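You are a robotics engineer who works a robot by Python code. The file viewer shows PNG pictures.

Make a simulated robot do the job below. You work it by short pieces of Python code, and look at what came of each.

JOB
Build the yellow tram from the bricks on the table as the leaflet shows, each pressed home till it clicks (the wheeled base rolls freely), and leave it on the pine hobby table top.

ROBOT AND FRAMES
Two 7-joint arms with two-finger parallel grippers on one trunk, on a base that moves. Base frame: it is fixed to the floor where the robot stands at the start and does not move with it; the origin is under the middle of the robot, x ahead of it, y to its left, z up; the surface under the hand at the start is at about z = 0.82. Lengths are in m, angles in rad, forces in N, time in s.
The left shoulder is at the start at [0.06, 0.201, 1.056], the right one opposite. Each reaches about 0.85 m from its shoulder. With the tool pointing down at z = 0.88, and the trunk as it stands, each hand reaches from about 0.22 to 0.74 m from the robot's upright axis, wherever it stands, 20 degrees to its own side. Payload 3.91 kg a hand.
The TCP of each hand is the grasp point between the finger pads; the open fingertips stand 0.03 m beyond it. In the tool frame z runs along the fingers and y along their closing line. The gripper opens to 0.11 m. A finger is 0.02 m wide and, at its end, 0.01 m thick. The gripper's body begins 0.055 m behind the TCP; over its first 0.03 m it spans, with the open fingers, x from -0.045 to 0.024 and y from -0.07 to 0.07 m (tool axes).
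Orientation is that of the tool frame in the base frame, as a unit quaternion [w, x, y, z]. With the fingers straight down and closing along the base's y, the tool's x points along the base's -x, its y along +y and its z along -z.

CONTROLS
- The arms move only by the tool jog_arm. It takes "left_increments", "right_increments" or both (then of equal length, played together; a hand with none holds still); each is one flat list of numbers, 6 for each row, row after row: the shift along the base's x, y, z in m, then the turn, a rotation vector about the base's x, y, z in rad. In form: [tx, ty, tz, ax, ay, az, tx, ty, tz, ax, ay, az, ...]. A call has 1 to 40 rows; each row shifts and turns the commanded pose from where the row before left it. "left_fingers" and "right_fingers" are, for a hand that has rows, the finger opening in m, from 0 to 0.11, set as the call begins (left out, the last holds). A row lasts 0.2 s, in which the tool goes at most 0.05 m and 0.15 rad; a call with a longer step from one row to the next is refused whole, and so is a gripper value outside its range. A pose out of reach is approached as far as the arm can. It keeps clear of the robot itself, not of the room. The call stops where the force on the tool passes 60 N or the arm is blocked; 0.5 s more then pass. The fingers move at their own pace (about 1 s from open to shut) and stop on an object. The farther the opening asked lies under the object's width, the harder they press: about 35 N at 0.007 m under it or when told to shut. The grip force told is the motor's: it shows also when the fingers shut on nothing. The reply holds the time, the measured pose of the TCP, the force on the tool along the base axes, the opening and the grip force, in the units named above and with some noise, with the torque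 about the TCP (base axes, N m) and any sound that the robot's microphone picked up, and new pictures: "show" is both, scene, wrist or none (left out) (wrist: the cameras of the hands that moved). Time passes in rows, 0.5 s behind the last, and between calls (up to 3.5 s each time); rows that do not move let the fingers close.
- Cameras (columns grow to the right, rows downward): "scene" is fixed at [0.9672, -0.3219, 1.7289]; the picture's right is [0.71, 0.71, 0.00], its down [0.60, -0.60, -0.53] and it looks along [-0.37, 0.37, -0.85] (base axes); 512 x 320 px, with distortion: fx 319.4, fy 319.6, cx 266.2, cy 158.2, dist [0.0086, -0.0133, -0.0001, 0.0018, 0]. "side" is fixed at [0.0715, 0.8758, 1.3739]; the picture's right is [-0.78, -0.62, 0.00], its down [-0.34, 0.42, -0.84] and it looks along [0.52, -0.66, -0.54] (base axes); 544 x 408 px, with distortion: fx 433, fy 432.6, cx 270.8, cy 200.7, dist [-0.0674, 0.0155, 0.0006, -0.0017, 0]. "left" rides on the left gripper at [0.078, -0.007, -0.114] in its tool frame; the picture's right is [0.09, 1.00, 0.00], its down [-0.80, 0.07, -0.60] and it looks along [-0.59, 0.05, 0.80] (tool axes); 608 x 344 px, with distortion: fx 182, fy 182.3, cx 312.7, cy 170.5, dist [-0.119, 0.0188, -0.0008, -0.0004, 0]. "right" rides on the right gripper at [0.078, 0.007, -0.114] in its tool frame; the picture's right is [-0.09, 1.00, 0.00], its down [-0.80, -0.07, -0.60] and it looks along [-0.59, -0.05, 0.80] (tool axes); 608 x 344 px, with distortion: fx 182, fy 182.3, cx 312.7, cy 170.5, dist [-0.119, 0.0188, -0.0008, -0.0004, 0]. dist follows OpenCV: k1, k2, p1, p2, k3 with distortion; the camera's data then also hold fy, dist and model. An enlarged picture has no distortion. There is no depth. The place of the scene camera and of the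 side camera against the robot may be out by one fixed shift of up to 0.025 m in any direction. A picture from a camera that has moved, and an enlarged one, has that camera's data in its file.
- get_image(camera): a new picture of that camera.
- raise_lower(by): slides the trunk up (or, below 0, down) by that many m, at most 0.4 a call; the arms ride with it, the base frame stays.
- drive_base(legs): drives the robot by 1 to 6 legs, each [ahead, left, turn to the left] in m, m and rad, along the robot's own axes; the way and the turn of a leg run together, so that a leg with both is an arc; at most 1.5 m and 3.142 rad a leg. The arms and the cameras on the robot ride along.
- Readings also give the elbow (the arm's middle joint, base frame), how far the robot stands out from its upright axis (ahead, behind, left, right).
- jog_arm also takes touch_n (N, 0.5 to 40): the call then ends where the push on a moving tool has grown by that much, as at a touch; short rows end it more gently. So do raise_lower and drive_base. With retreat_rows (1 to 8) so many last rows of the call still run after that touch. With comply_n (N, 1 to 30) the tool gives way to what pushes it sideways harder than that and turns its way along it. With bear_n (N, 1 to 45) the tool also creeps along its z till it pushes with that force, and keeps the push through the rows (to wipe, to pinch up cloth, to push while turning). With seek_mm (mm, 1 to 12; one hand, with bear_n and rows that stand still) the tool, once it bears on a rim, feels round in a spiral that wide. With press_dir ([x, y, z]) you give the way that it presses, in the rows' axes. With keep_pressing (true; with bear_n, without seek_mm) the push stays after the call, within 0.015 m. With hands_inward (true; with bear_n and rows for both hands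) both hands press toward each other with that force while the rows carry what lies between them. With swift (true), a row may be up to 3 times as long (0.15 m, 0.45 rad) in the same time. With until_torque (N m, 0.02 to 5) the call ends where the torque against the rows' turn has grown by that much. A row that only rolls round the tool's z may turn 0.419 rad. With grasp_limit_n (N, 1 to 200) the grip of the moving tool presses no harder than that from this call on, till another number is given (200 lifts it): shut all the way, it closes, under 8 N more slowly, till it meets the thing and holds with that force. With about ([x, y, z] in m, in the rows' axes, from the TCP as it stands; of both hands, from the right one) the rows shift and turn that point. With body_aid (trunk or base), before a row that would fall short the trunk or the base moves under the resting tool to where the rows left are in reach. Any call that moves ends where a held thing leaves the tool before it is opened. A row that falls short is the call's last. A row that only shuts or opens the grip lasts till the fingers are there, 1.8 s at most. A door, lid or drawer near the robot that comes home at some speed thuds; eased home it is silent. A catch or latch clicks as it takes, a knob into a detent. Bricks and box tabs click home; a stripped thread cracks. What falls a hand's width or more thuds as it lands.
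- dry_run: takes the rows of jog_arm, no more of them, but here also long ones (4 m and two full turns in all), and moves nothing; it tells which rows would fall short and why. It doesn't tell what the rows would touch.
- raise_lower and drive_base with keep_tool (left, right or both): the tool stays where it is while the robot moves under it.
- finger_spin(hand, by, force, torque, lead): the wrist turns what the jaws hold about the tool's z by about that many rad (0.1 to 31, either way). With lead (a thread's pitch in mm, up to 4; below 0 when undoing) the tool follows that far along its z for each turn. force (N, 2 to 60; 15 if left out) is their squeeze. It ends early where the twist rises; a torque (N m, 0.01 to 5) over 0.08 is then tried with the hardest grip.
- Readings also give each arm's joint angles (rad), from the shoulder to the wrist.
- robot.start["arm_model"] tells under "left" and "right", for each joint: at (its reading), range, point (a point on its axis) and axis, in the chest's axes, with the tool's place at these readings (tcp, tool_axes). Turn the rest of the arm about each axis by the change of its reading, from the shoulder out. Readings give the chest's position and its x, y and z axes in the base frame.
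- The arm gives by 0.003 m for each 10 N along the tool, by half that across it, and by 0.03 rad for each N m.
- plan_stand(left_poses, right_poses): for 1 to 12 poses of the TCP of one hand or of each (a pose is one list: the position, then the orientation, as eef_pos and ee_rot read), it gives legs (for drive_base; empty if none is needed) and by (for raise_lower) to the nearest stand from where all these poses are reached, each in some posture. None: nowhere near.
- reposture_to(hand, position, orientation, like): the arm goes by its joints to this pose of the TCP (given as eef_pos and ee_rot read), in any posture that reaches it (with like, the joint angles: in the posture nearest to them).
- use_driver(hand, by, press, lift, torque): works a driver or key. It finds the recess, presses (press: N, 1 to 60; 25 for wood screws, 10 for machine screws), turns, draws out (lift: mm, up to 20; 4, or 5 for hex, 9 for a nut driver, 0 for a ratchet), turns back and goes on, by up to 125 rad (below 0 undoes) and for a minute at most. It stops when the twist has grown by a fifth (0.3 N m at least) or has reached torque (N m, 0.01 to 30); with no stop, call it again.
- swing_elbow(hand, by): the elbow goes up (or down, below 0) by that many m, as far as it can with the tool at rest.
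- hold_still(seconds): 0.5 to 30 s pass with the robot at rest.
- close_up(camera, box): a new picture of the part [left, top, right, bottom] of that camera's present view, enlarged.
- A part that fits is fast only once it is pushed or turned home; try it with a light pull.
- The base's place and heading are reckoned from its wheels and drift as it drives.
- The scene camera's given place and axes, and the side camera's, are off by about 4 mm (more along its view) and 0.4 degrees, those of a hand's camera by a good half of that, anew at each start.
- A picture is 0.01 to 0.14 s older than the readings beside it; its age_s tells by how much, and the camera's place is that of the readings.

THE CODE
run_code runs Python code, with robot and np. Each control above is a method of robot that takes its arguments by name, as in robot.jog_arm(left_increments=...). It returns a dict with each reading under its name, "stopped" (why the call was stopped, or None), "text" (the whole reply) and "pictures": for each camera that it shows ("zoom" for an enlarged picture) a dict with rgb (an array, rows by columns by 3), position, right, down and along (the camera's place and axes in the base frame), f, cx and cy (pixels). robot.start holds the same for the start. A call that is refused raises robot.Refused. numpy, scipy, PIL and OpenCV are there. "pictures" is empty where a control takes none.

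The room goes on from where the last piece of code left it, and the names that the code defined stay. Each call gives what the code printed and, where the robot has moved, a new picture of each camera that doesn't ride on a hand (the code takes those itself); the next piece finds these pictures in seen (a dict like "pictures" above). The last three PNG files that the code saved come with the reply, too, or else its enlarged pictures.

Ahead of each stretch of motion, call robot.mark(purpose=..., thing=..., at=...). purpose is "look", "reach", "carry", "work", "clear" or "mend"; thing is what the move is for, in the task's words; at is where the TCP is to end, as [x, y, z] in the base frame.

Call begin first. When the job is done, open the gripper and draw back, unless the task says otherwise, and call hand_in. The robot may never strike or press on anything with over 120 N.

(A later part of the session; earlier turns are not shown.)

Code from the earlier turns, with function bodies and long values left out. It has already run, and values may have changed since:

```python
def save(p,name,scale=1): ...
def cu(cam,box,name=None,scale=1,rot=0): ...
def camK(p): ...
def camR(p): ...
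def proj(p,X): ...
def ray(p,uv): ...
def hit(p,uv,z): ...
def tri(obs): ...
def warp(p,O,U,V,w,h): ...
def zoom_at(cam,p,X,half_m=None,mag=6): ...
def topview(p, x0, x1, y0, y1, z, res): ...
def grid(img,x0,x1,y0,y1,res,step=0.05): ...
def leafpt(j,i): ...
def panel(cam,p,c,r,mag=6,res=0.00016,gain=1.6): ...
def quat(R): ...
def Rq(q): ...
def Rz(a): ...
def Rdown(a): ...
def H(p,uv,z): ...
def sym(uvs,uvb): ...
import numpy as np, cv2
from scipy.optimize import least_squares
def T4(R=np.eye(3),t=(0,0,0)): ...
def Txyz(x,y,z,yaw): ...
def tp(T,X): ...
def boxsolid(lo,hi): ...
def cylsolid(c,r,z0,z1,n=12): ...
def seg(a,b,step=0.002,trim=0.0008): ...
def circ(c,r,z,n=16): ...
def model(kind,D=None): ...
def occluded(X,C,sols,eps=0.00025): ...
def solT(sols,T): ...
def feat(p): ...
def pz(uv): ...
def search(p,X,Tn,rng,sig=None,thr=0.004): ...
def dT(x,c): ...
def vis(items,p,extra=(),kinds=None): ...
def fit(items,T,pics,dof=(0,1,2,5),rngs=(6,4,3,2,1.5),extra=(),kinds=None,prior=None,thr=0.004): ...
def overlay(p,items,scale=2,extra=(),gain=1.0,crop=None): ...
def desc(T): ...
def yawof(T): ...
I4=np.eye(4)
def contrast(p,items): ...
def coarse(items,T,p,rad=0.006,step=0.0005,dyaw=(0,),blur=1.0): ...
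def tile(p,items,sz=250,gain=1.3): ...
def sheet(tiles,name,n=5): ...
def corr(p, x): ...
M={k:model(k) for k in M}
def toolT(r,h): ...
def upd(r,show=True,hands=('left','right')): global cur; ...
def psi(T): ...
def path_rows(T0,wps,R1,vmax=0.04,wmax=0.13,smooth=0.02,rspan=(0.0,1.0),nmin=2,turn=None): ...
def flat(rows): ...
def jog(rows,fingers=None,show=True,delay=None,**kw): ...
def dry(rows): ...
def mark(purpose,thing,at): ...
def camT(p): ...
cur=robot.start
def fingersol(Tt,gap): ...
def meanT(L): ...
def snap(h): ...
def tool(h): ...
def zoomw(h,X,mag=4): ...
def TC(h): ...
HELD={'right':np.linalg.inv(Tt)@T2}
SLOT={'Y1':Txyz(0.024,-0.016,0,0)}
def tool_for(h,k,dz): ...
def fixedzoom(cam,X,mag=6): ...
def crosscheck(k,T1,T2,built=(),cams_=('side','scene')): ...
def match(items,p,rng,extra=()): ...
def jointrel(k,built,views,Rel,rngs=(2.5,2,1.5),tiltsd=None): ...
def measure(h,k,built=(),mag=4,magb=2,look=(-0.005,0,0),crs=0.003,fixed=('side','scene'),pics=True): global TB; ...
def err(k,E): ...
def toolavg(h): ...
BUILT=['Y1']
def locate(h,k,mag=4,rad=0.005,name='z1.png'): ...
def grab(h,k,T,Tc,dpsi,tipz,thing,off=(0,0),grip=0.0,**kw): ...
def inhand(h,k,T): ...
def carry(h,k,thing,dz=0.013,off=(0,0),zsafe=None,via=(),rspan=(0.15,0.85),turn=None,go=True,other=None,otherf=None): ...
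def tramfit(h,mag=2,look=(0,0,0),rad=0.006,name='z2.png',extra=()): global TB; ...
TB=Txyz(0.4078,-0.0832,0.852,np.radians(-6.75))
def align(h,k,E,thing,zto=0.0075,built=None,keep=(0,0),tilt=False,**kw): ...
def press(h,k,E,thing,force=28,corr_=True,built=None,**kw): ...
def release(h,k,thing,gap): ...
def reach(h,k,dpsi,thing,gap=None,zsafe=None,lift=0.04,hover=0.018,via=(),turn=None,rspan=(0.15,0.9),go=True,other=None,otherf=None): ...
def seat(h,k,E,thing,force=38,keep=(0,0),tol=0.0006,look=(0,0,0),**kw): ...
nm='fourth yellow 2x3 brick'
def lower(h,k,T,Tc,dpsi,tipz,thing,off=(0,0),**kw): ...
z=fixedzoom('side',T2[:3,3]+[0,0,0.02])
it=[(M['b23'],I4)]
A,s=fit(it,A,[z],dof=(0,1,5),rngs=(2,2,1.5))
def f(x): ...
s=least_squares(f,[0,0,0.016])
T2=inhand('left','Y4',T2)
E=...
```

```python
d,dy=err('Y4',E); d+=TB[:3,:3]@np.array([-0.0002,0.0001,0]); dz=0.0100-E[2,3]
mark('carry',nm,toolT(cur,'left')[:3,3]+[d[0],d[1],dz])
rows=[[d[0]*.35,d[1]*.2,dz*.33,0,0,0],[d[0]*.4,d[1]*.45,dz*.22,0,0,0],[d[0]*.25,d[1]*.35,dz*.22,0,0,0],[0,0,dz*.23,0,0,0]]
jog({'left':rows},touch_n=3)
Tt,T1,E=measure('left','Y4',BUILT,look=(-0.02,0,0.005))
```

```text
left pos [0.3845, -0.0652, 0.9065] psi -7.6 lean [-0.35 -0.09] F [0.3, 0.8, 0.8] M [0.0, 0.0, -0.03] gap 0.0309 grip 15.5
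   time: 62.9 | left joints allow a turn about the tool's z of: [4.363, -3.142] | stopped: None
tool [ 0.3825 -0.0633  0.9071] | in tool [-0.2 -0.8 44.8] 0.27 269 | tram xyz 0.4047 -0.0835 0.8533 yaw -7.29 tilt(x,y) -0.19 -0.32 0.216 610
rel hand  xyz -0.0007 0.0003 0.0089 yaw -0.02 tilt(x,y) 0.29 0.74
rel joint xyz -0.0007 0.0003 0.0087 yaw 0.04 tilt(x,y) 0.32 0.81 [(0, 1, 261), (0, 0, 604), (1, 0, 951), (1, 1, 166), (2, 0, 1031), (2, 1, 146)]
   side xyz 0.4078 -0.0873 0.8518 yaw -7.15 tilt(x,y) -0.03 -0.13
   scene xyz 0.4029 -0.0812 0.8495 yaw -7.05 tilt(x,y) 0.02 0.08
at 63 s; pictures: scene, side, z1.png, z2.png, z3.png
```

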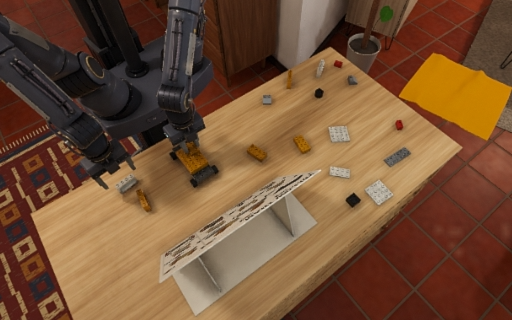

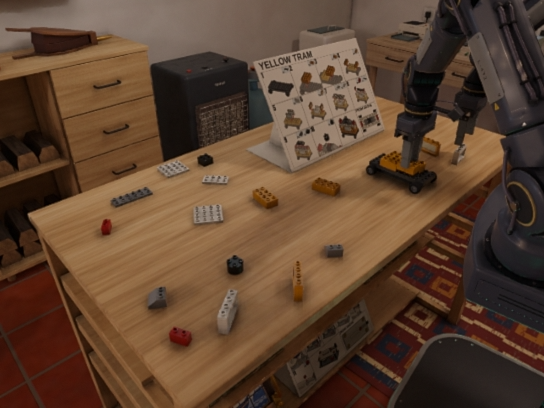

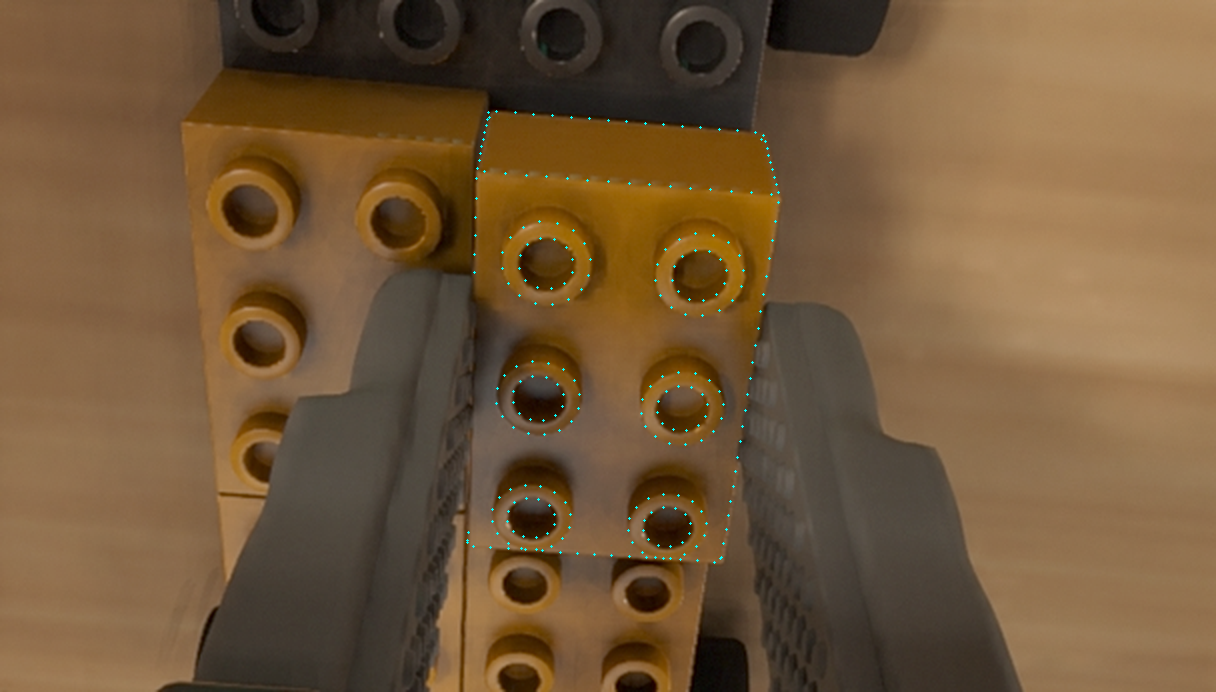

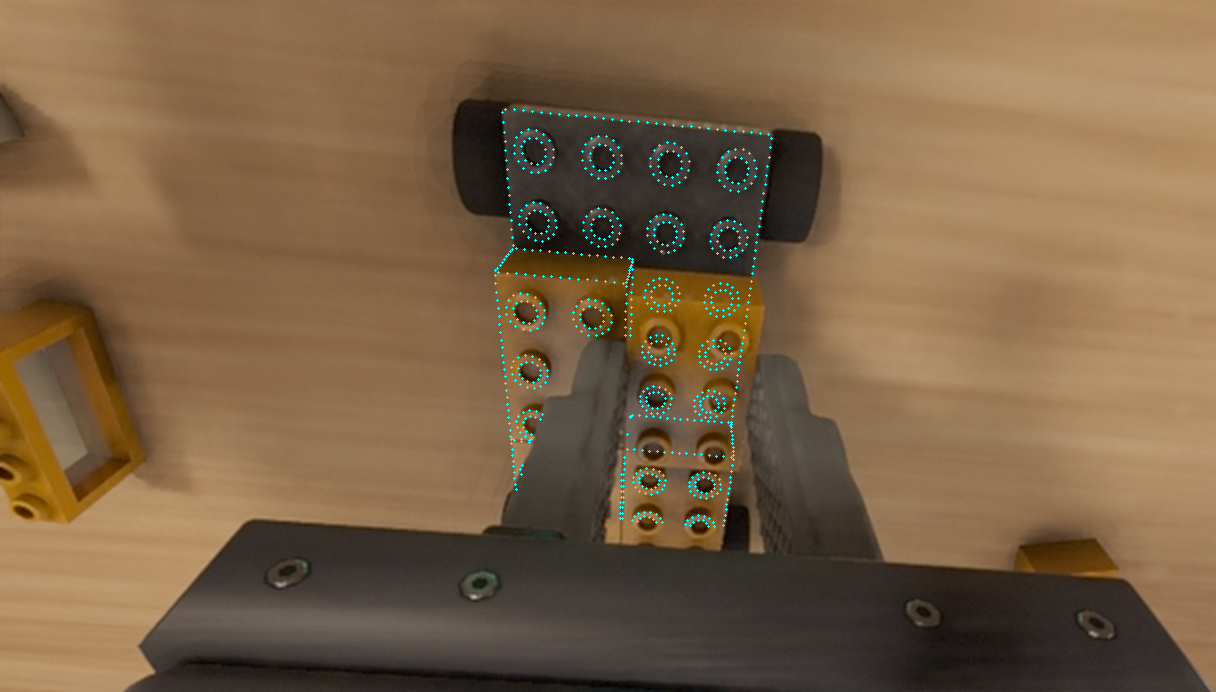

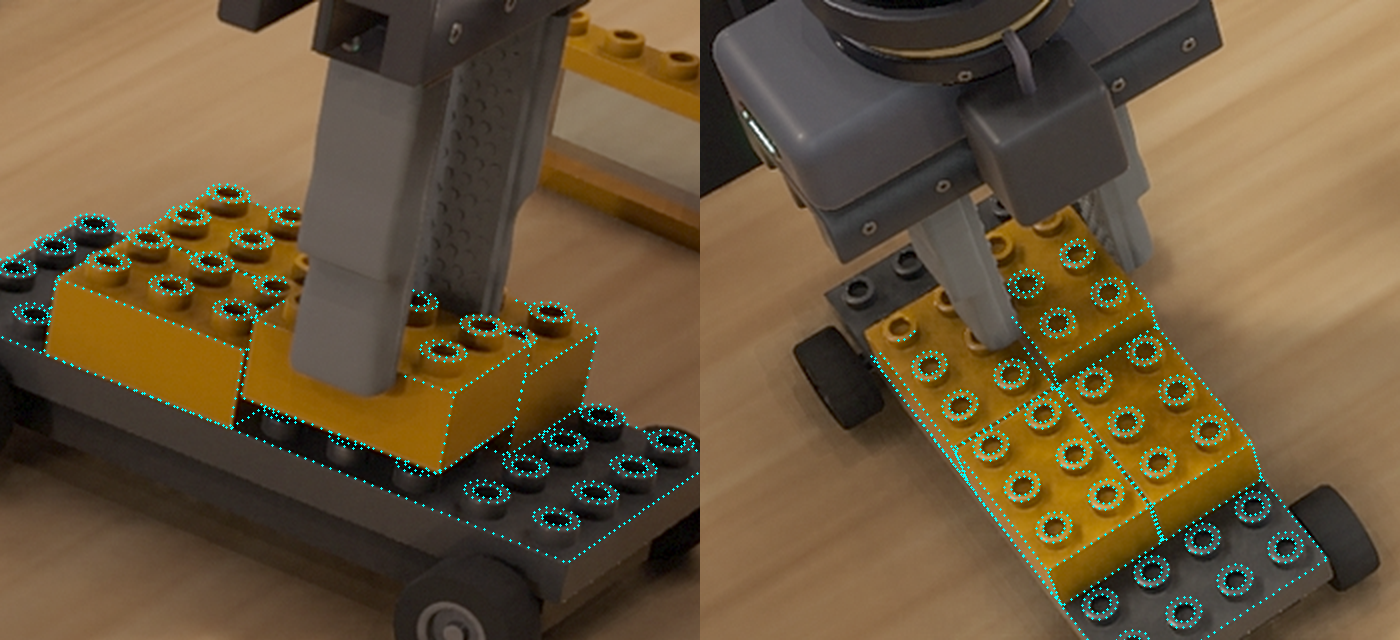

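```python
d,dy=err('Y4',E)
mark('carry',nm,toolT(cur,'left')[:3,3]+[d[0],d[1],0])
jog({'left':[[d[0]*0.9,d[1]*0.8,0,0,0,0]]})
Tt,T1,E=measure('left','Y4',BUILT,look=(-0.02,0,0.005),pics=False)
if np.abs(E[:2,3]).max()<0.0005:
    mark('clear',nm,toolT(cur,'left')[:3,3])
    jog({'left':np.zeros(6)},{'left':0.036})
    HELD['left']=T4(t=(0,0,0.0048))@HELD['left']
    Tt,T1,E=measure('left','Y4',BUILT,look=(-0.02,0,0.005))
```

```text
left pos [0.3837, -0.0626, 0.9058] psi -7.6 lean [-0.47 -0.2 ] F [-0.3, -0.2, 0.9] M [0.01, -0.02, 0.03] gap 0.0309 grip 15.7
   time: 63.2 | left joints allow a turn about the tool's z of: [4.363, -3.142] | stopped: None
tool [ 0.3839 -0.0661  0.9062] | in tool [-0.1 -0.9 44.8] 0.274 267 | tram xyz 0.4055 -0.0862 0.8530 yaw -7.37 tilt(x,y) -0.24 -0.28 0.206 609
rel hand  xyz -0.0002 0.0002 0.0084 yaw -0.09 tilt(x,y) 0.33 0.81
rel joint xyz -0.0001 0.0002 0.0083 yaw 0.04 tilt(x,y) 0.37 0.61 [(0, 1, 261), (0, 0, 600), (1, 0, 957), (1, 1, 159), (2, 0, 1020), (2, 1, 143)]
   side xyz 0.4079 -0.0874 0.8517 yaw -7.12 tilt(x,y) -0.04 -0.12
   scene xyz 0.4028 -0.0812 0.8493 yaw -7.06 tilt(x,y) 0.02 0.12
left pos [0.3849, -0.0649, 0.9057] psi -7.6 lean [-0.48 -0.31] F [0.3, 0.2, -0.6] M [0.04, -0.01, -0.01] gap 0.0357 grip 0.0
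   time: 64.0 | left joints allow a turn about the tool's z of: [4.363, -3.142] | stopped: None
tool [ 0.3842 -0.0651  0.9052] | in tool [ 0.2 -1.  49.3] 0.348 282 | tram xyz 0.4052 -0.0853 0.8522 yaw -7.35 tilt(x,y) -0.06 -0.38 0.223 628
rel hand  xyz -0.0001 0.0000 0.0037 yaw 0.00 tilt(x,y) 0.49 1.32
rel joint xyz -0.0000 -0.0000 0.0034 yaw 0.02 tilt(x,y) 0.48 1.28 [(0, 1, 279), (0, 0, 624), (1, 0, 931), (1, 1, 172), (2, 0, 1067), (2, 1, 162)]
   side xyz 0.4075 -0.0862 0.8523 yaw -7.17 tilt(x,y) -0.01 -0.12
   scene xyz 0.4028 -0.0812 0.8491 yaw -7.05 tilt(x,y) 0.00 0.10
at 64 s; pictures: scene, side, z1.png, z2.png, z3.png
```

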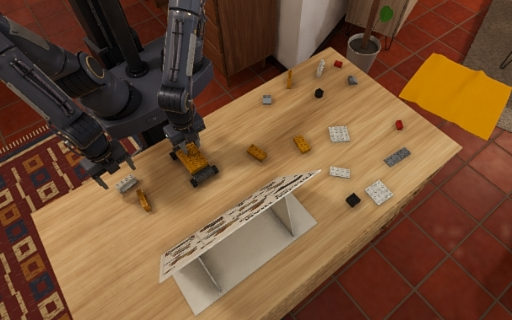

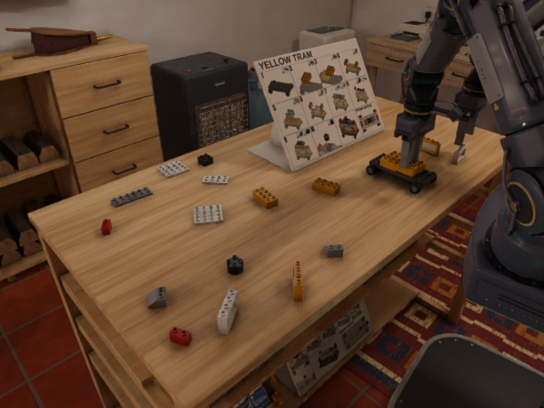

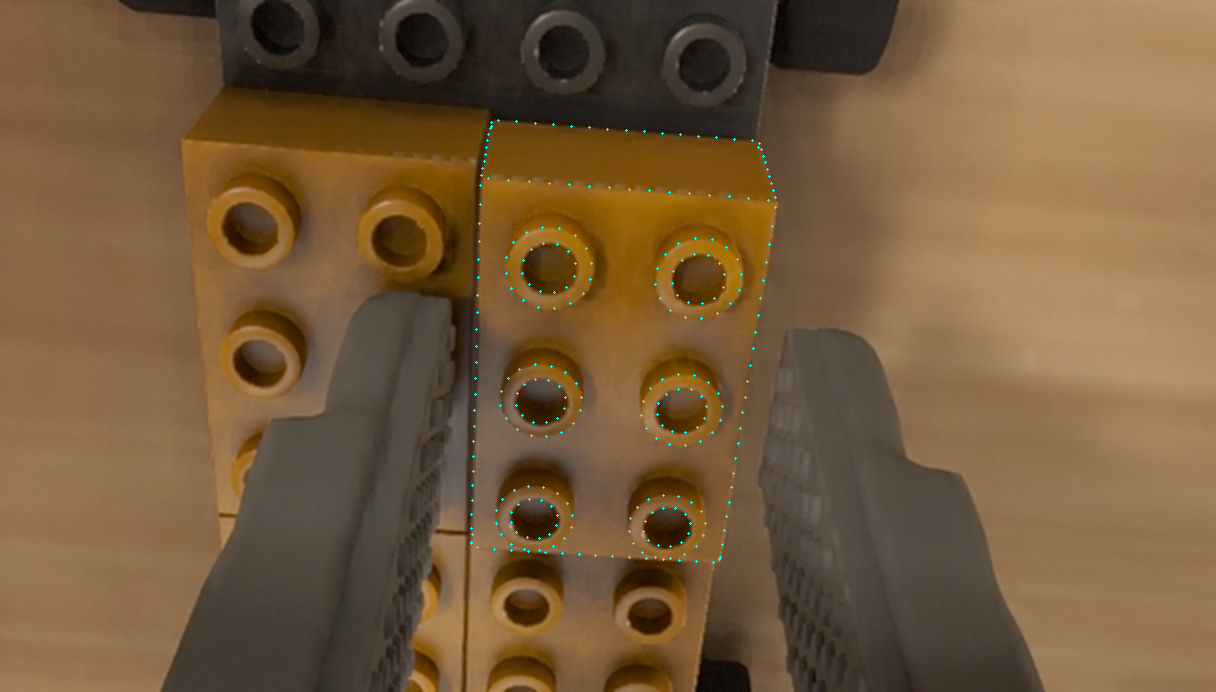

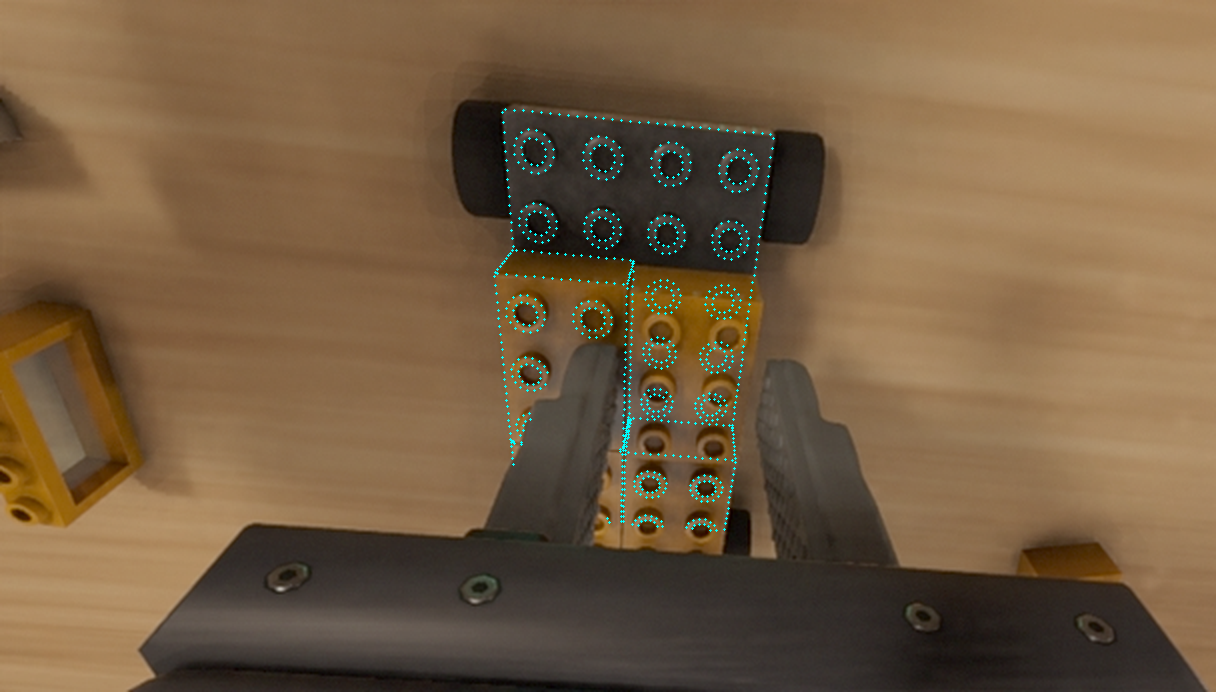

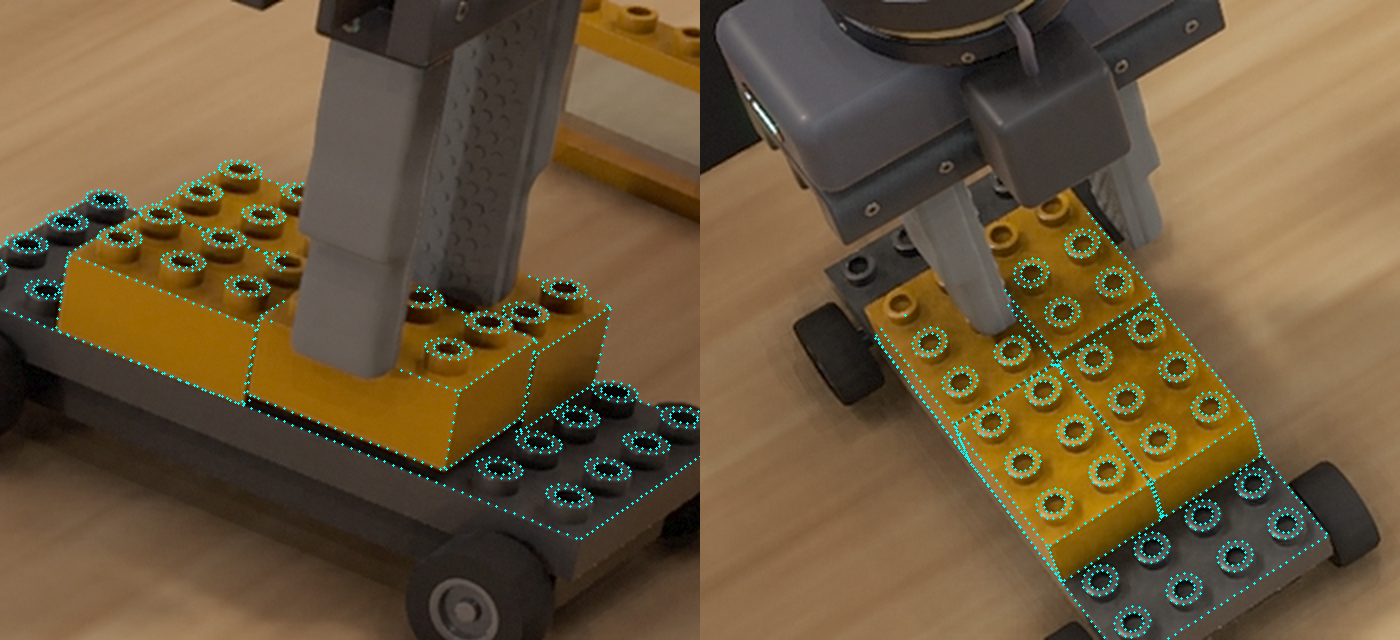

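```python
Tt_=toolT(cur,'left'); dxy=Tt_[:3,:3]@np.array([0.0002,-0.0007,0])
mark('work',nm,Tt_[:3,3]+[0,0,0.009])
jog({'left':[[dxy[0]/2,dxy[1]/2,0.005,0,0,0],[dxy[0]/2,dxy[1]/2,0.004,0,0,0]]},grasp_limit_n=200)
jog({'left':np.zeros(6)},{'left':0.006})
mark('work',nm,Tt_[:3,3])
jog({'left':[[0,0,-0.002,0,0,0]]*15},touch_n=38)
def check(h,k,look=(0,0,0),pics=True,z0=0.0):
    Tt=tool(h); HELD[h]=np.linalg.inv(Tt)@TB@T4(t=(0,0,z0))@SLOT[k]
    return measure(h,k,[b for b in BUILT if b!=k],look=look,pics=pics)
Tt,T1,E=check('left','Y4',look=(-0.02,0,0.005))
```

```text
left pos [0.3846, -0.0645, 0.9157] psi -7.6 lean [-0.48 -0.31] F [0.8, 0.1, 0.2] M [0.01, 0.01, 0.03] gap 0.0357 grip 0.0
   time: 64.8 | left joints allow a turn about the tool's z of: [4.363, -3.142] | stopped: None
left pos [0.3844, -0.0641, 0.9154] psi -7.6 lean [-0.11  0.01] F [-0.7, 0.3, 0.2] M [0.01, 0.03, 0.01] gap 0.0056 grip 0.0
   time: 65.6 | left joints allow a turn about the tool's z of: [4.363, -3.142] | stopped: None
left pos [0.3882, -0.0653, 0.9054] psi -7.6 lean [ 0.11 -0.01] F [0.0, 0.0, 3.2] M [0.0, -0.01, 0.0] gap 0.0056 grip 0.2
   time: 68.9 | left joints allow a turn about the tool's z of: [4.363, -3.142] | heard: click | stopped in row 14 (left hand): the force on the tool changed by as much as was asked; the commanded pose now lies on the row's line, as far along as the tool got | stopped: stopped in row 14 (left hand): the force on the tool changed by as much as was asked; the commanded pose now lies on the row's line, as far along as the tool got
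tool [ 0.3878 -0.0666  0.9059] | in tool [ 6.  -0.1 52.8] 0.322 101 | tram xyz 0.4069 -0.0853 0.8530 yaw -7.43 tilt(x,y) -0.13 -0.27 0.224 656
rel hand  xyz -0.0032 -0.0001 -0.0000 yaw 0.50 tilt(x,y) 2.62 0.99
rel joint xyz -0.0028 -0.0000 0.0002 yaw 0.37 tilt(x,y) 1.80 0.41 [(0, 1, 94), (0, 0, 650), (1, 0, 975), (1, 1, 121), (2, 0, 1054), (2, 1, 46)]
   side xyz 0.4085 -0.0867 0.8522 yaw -7.22 tilt(x,y) -0.00 -0.10
   scene xyz 0.4040 -0.0814 0.8492 yaw -7.07 tilt(x,y) -0.04 0.17
at 69 s; pictures: scene, side, z1.png, z2.png, z3.png
```

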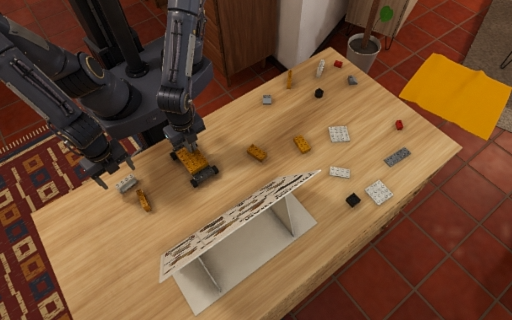

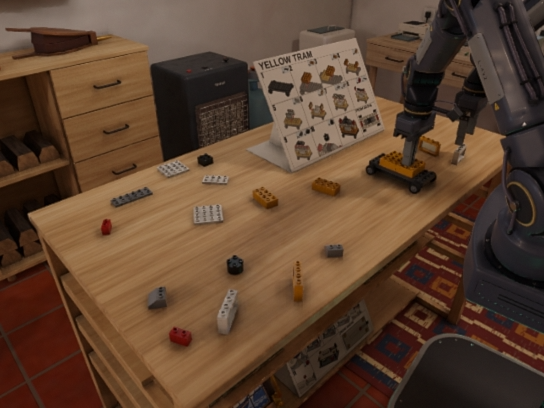

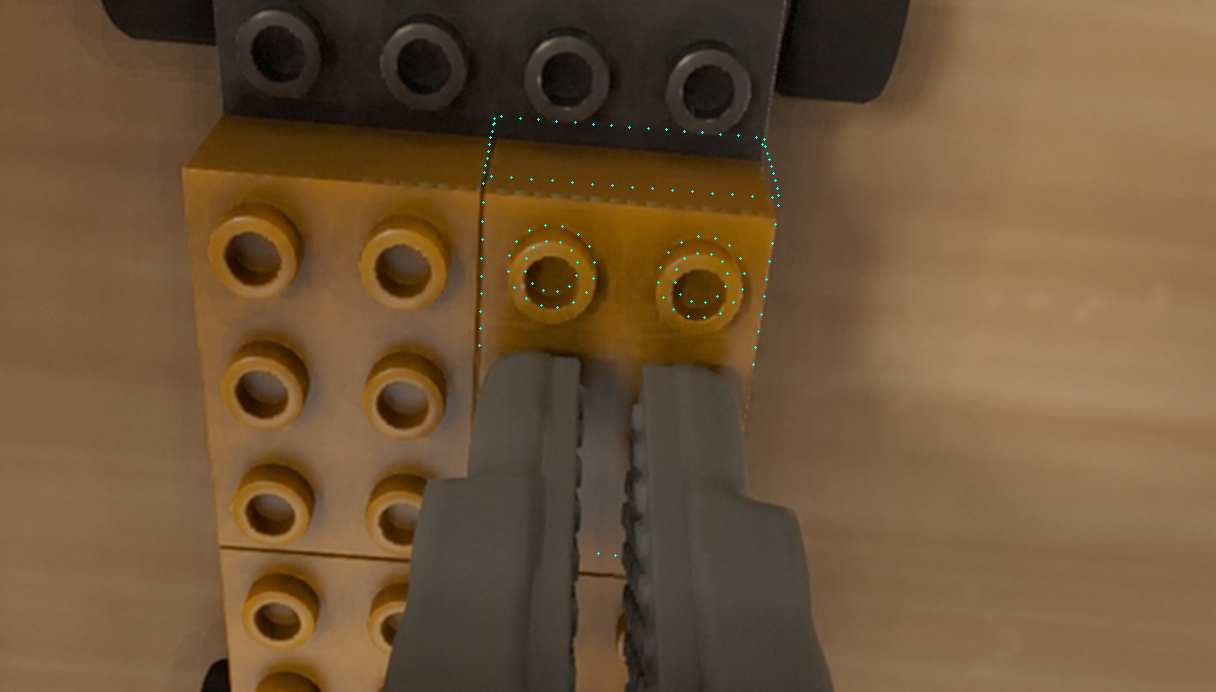

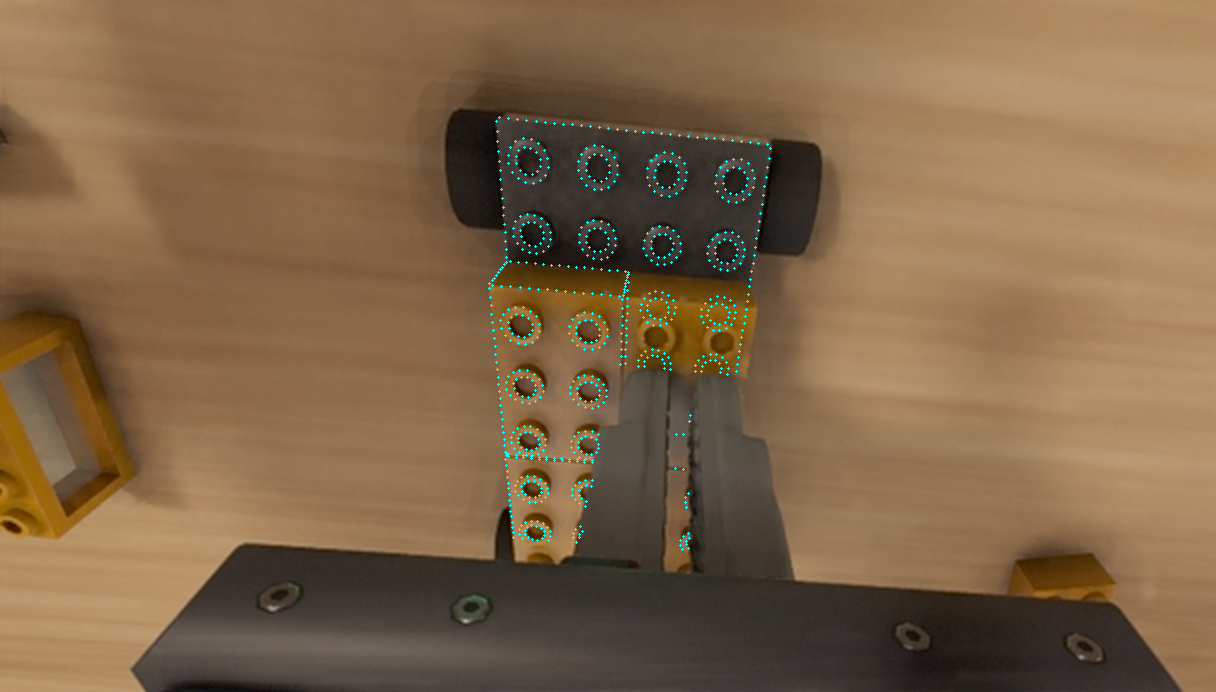

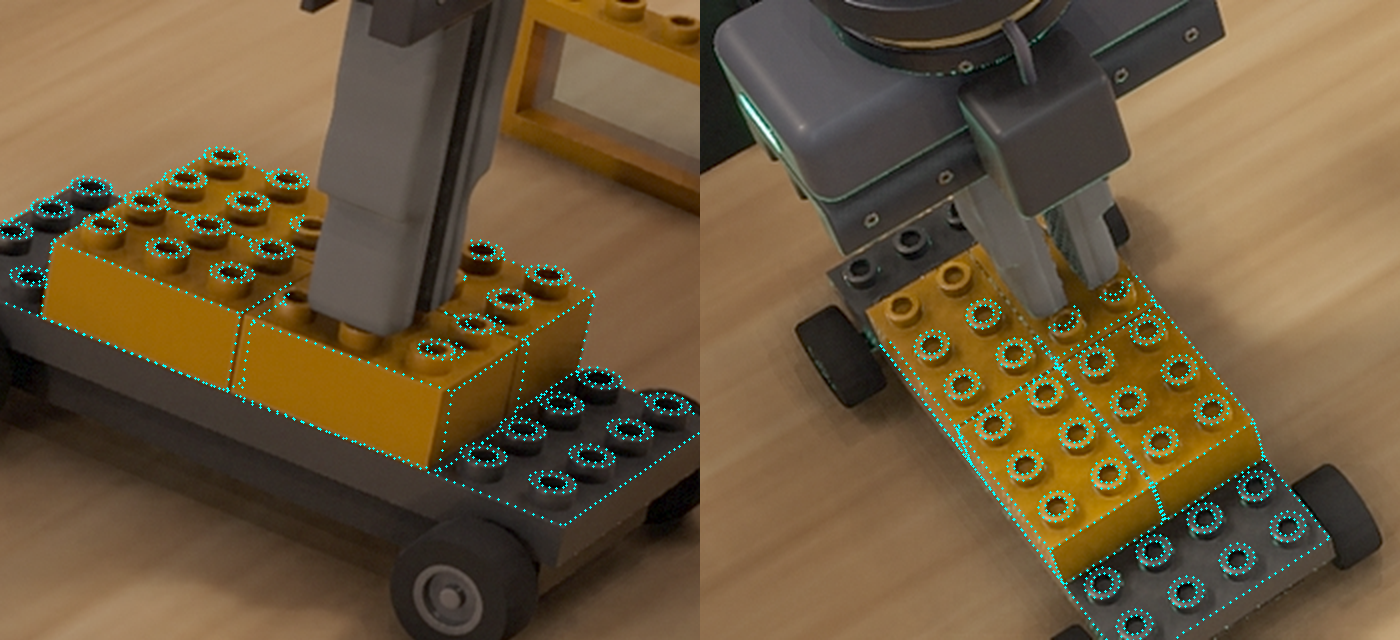

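```python
BUILT.append('Y4')
SLOT.update({'L1':Txyz(0.064,0,0,np.pi/2),'L2':Txyz(-0.064,0,0,-np.pi/2)})
nm='first yellow 2x4 brick'
mark('clear','fourth yellow 2x3 brick',toolT(cur,'left')[:3,3]+[0,0,0.005])
jog({'left':[[0,0,0.005,0,0,0]]},show=False)
T,Tc=reach('left','L1',-np.pi/2,nm,gap=0.084,lift=0.025)
```

```text
15 rows [0.5247 0.0903 0.8917] every row is in reach
left pos [0.5268, 0.0882, 0.8927] psi -84.5 lean [ 0.08 -0.08] F [-1.2, 0.0, 0.6] M [0.01, 0.0, -0.02] gap 0.0836 grip 0.0
   time: 73.0 | left joints allow a turn about the tool's z of: [2.443, -4.887] | stopped: None
L1 xyz 0.5256 0.0901 0.8198 yaw 5.04 tilt(x,y) 0.00 0.00 0.272 368 was [0.5247 0.0903]
at 73 s; pictures: scene, side, z1.png
```

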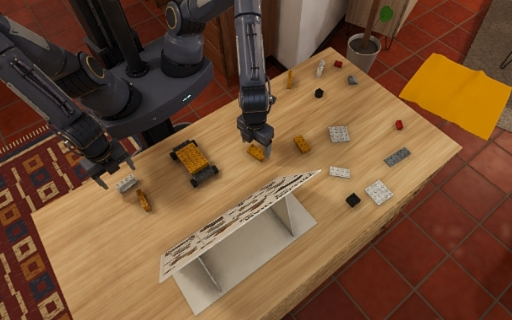

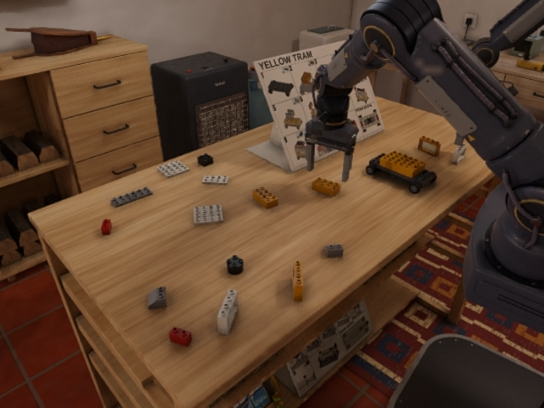

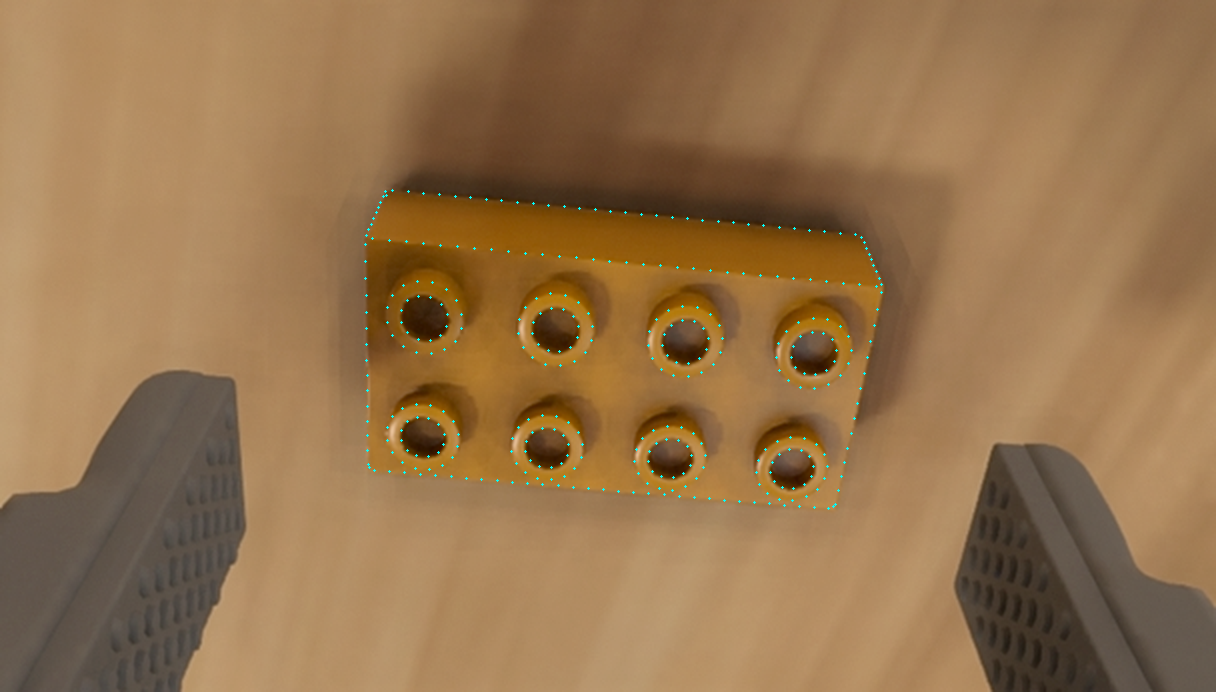

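```python
T2=grab('left','L1',T,Tc,-np.pi/2,0.006,nm,off=(0,0.002))
TB=Txyz(0.407,-0.0853,0.8523,np.radians(-7.35))
rows=carry('left','L1',nm,dz=0.014,off=(0.004,0))
Tt,T1,E=measure('left','L1',BUILT,look=(0.03,0,0.01),crs=0.005)
```

```text
left pos [0.5247, 0.0936, 0.857] psi -85.1 lean [0.08 0.08] F [0.3, -0.6, 2.4] M [0.02, 0.01, 0.01] gap 0.0624 grip 35.0
   time: 75.9 | left joints allow a turn about the tool's z of: [2.443, -4.887] | stopped: None
held xyz 0.5252 0.0887 0.8203 yaw 4.85 tilt(x,y) 0.00 0.00 0.242 | in tool [-3.9 -1.  36.7] tilt [0.12 0.1 ]
18 rows; psi -7.2 [ 0.4707 -0.0926  0.903 ] every row is in reach
left pos [0.4687, -0.09, 0.9039] psi -7.1 lean [0.01 0.23] F [0.2, 0.9, -0.8] M [-0.02, 0.0, -0.03] gap 0.0624 grip 34.9
   time: 80.0 | left joints allow a turn about the tool's z of: [4.189, -3.142] | stopped: None
tool [ 0.467  -0.0921  0.9034] | in tool [-3.8 -1.  36.4] 0.262 356 | tram xyz 0.4052 -0.0859 0.8520 yaw -7.47 tilt(x,y) 0.08 -0.18 0.216 924
rel hand  xyz 0.0011 -0.0019 0.0151 yaw 0.19 tilt(x,y) 0.15 0.53
rel joint xyz 0.0012 -0.0020 0.0149 yaw 0.34 tilt(x,y) -0.12 0.45 [(0, 1, 350), (0, 0, 920), (1, 0, 1268), (1, 1, 186), (2, 0, 159), (2, 1, 187)]
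   side xyz 0.4089 -0.0874 0.8519 yaw -6.93 tilt(x,y) -0.19 -0.08
   scene xyz 0.4029 -0.0809 0.8477 yaw -7.00 tilt(x,y) 0.08 -0.03
at 80 s; pictures: scene, side, z1.png, z2.png, z3.png
```

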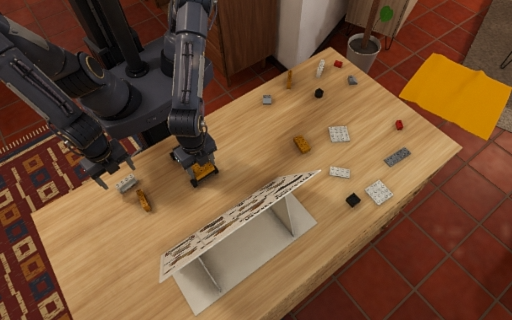

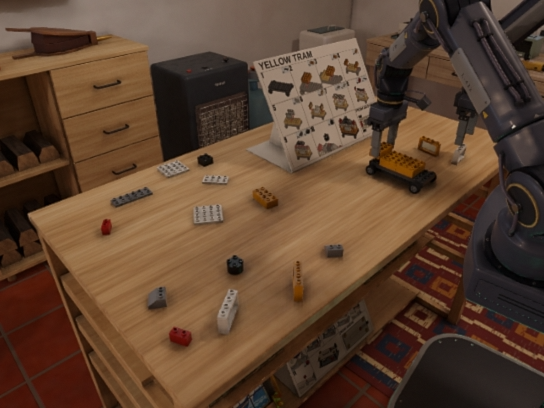

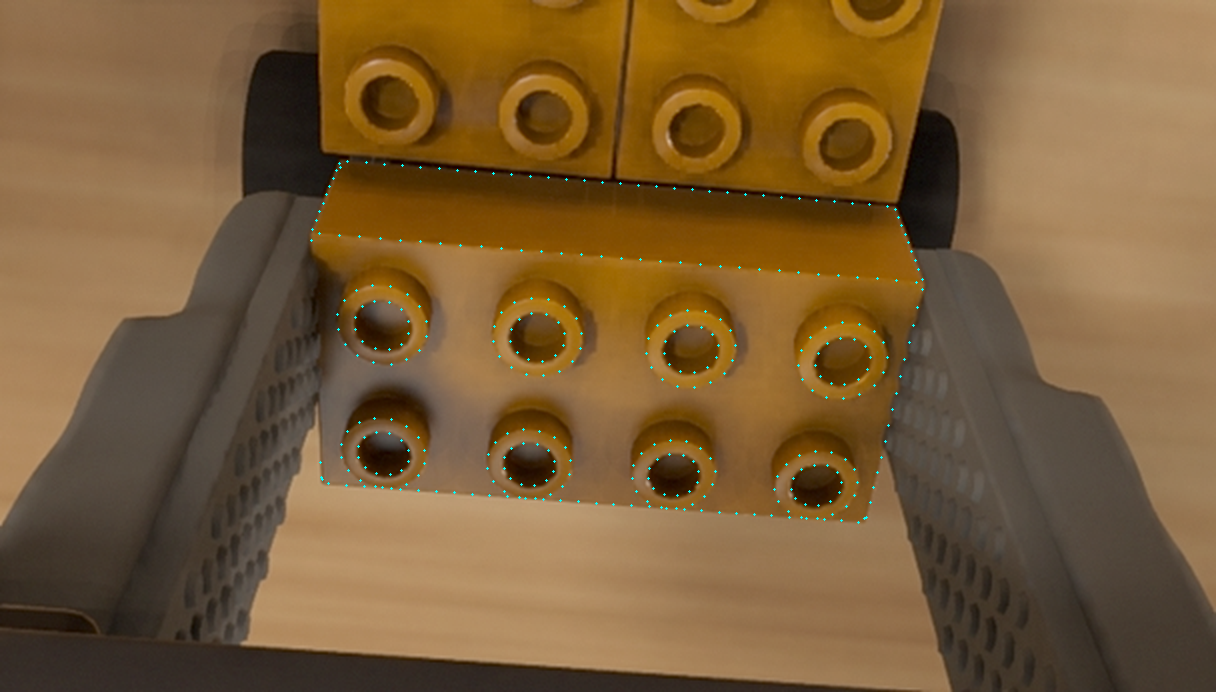

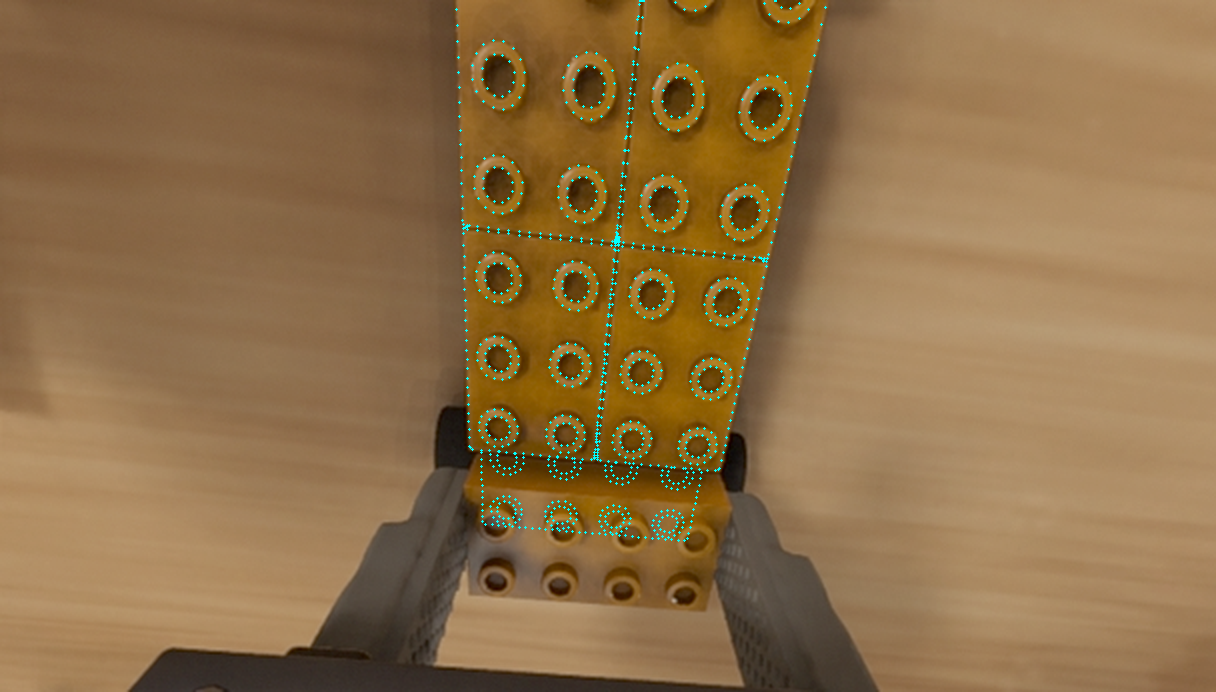

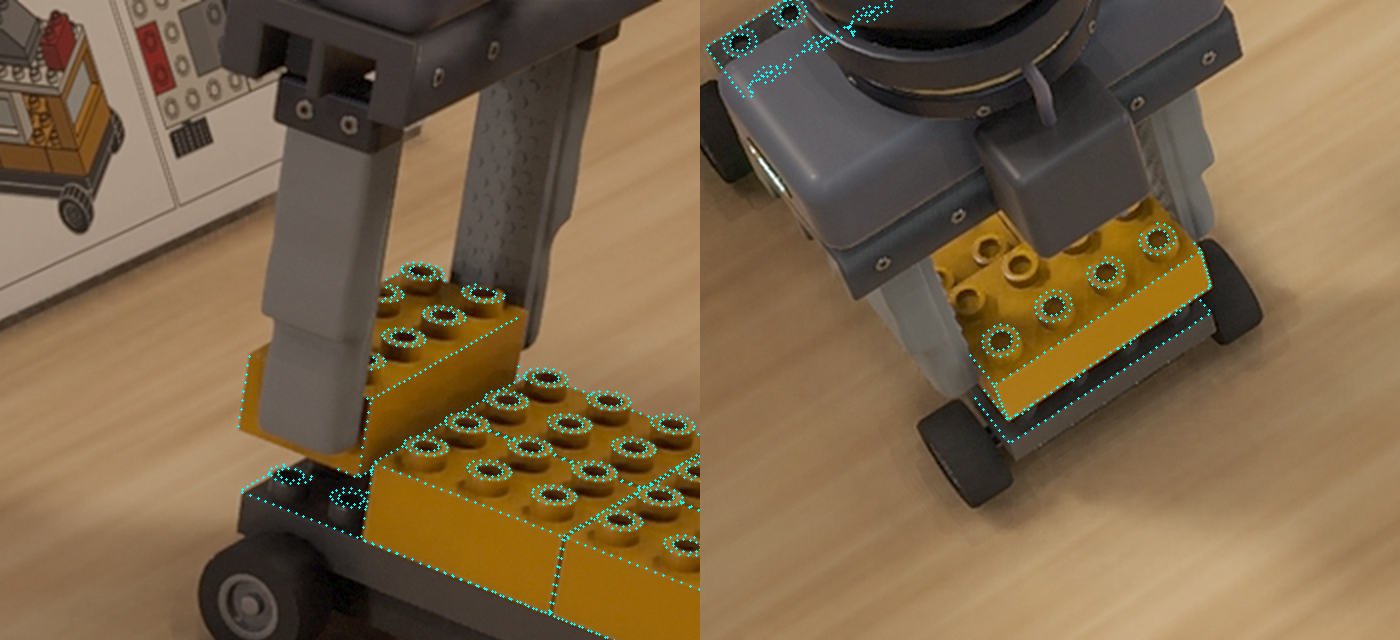

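```python
def fingersol(Tt,gap):
    g=gap/2
    s=[boxsolid((-0.0105,g-0.0005,-0.06),(0.0105,g+0.015,0.004)),boxsolid((-0.0105,-g-0.015,-0.06),(0.0105,-g+0.0005,0.004)),
       boxsolid((-0.0105,g-0.0005,0.0),(0.0105,g+0.011,0.0303)),boxsolid((-0.0105,-g-0.011,0.0),(0.0105,-g+0.0005,0.0303)),
       boxsolid((-0.024,-0.07,-0.085),(0.024,0.07,-0.052)),boxsolid((-0.046,-0.022,-0.115),(0.0,0.022,-0.052)),boxsolid((-0.03,-0.068,-0.115),(0.03,0.068,-0.075)),cylsolid((0,0),0.05,-0.3,-0.115)]
    return solT(s,Tt)
Tt,T1,E=seat('left','L1',E,nm,force=40,keep=(0.0002,0),look=(0.03,0,0.01))
```

```text
left pos [0.4689, -0.0931, 0.8951] psi -7.1 lean [-0.11  0.12] F [-0.1, -0.6, -0.1] M [-0.03, -0.01, 0.04] gap 0.0624 grip 34.9
   time: 81.0 | left joints allow a turn about the tool's z of: [4.189, -3.142] | stopped: None
tool [ 0.4676 -0.0935  0.8949] | in tool [-3.9 -1.1 36.5] 0.28 336 | tram xyz 0.4068 -0.0854 0.8517 yaw -7.43 tilt(x,y) -0.00 -0.20 0.227 859
rel hand  xyz -0.0012 -0.0010 0.0067 yaw 0.17 tilt(x,y) 0.32 0.42
rel joint xyz -0.0011 -0.0010 0.0066 yaw 0.20 tilt(x,y) 0.09 0.36 [(0, 1, 313), (0, 0, 853), (1, 0, 1228), (1, 1, 191), (2, 0, 41), (2, 1, 117)]
   side xyz 0.4093 -0.0890 0.8510 yaw -7.02 tilt(x,y) -0.13 -0.03
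   scene xyz 0.4102 -0.0859 0.8661 yaw -6.15 tilt(x,y) -0.23 1.27
not yet in line
at 81 s; pictures: scene, side, 379_zoom.png, 380_zoom.png, 381_zoom.png
```

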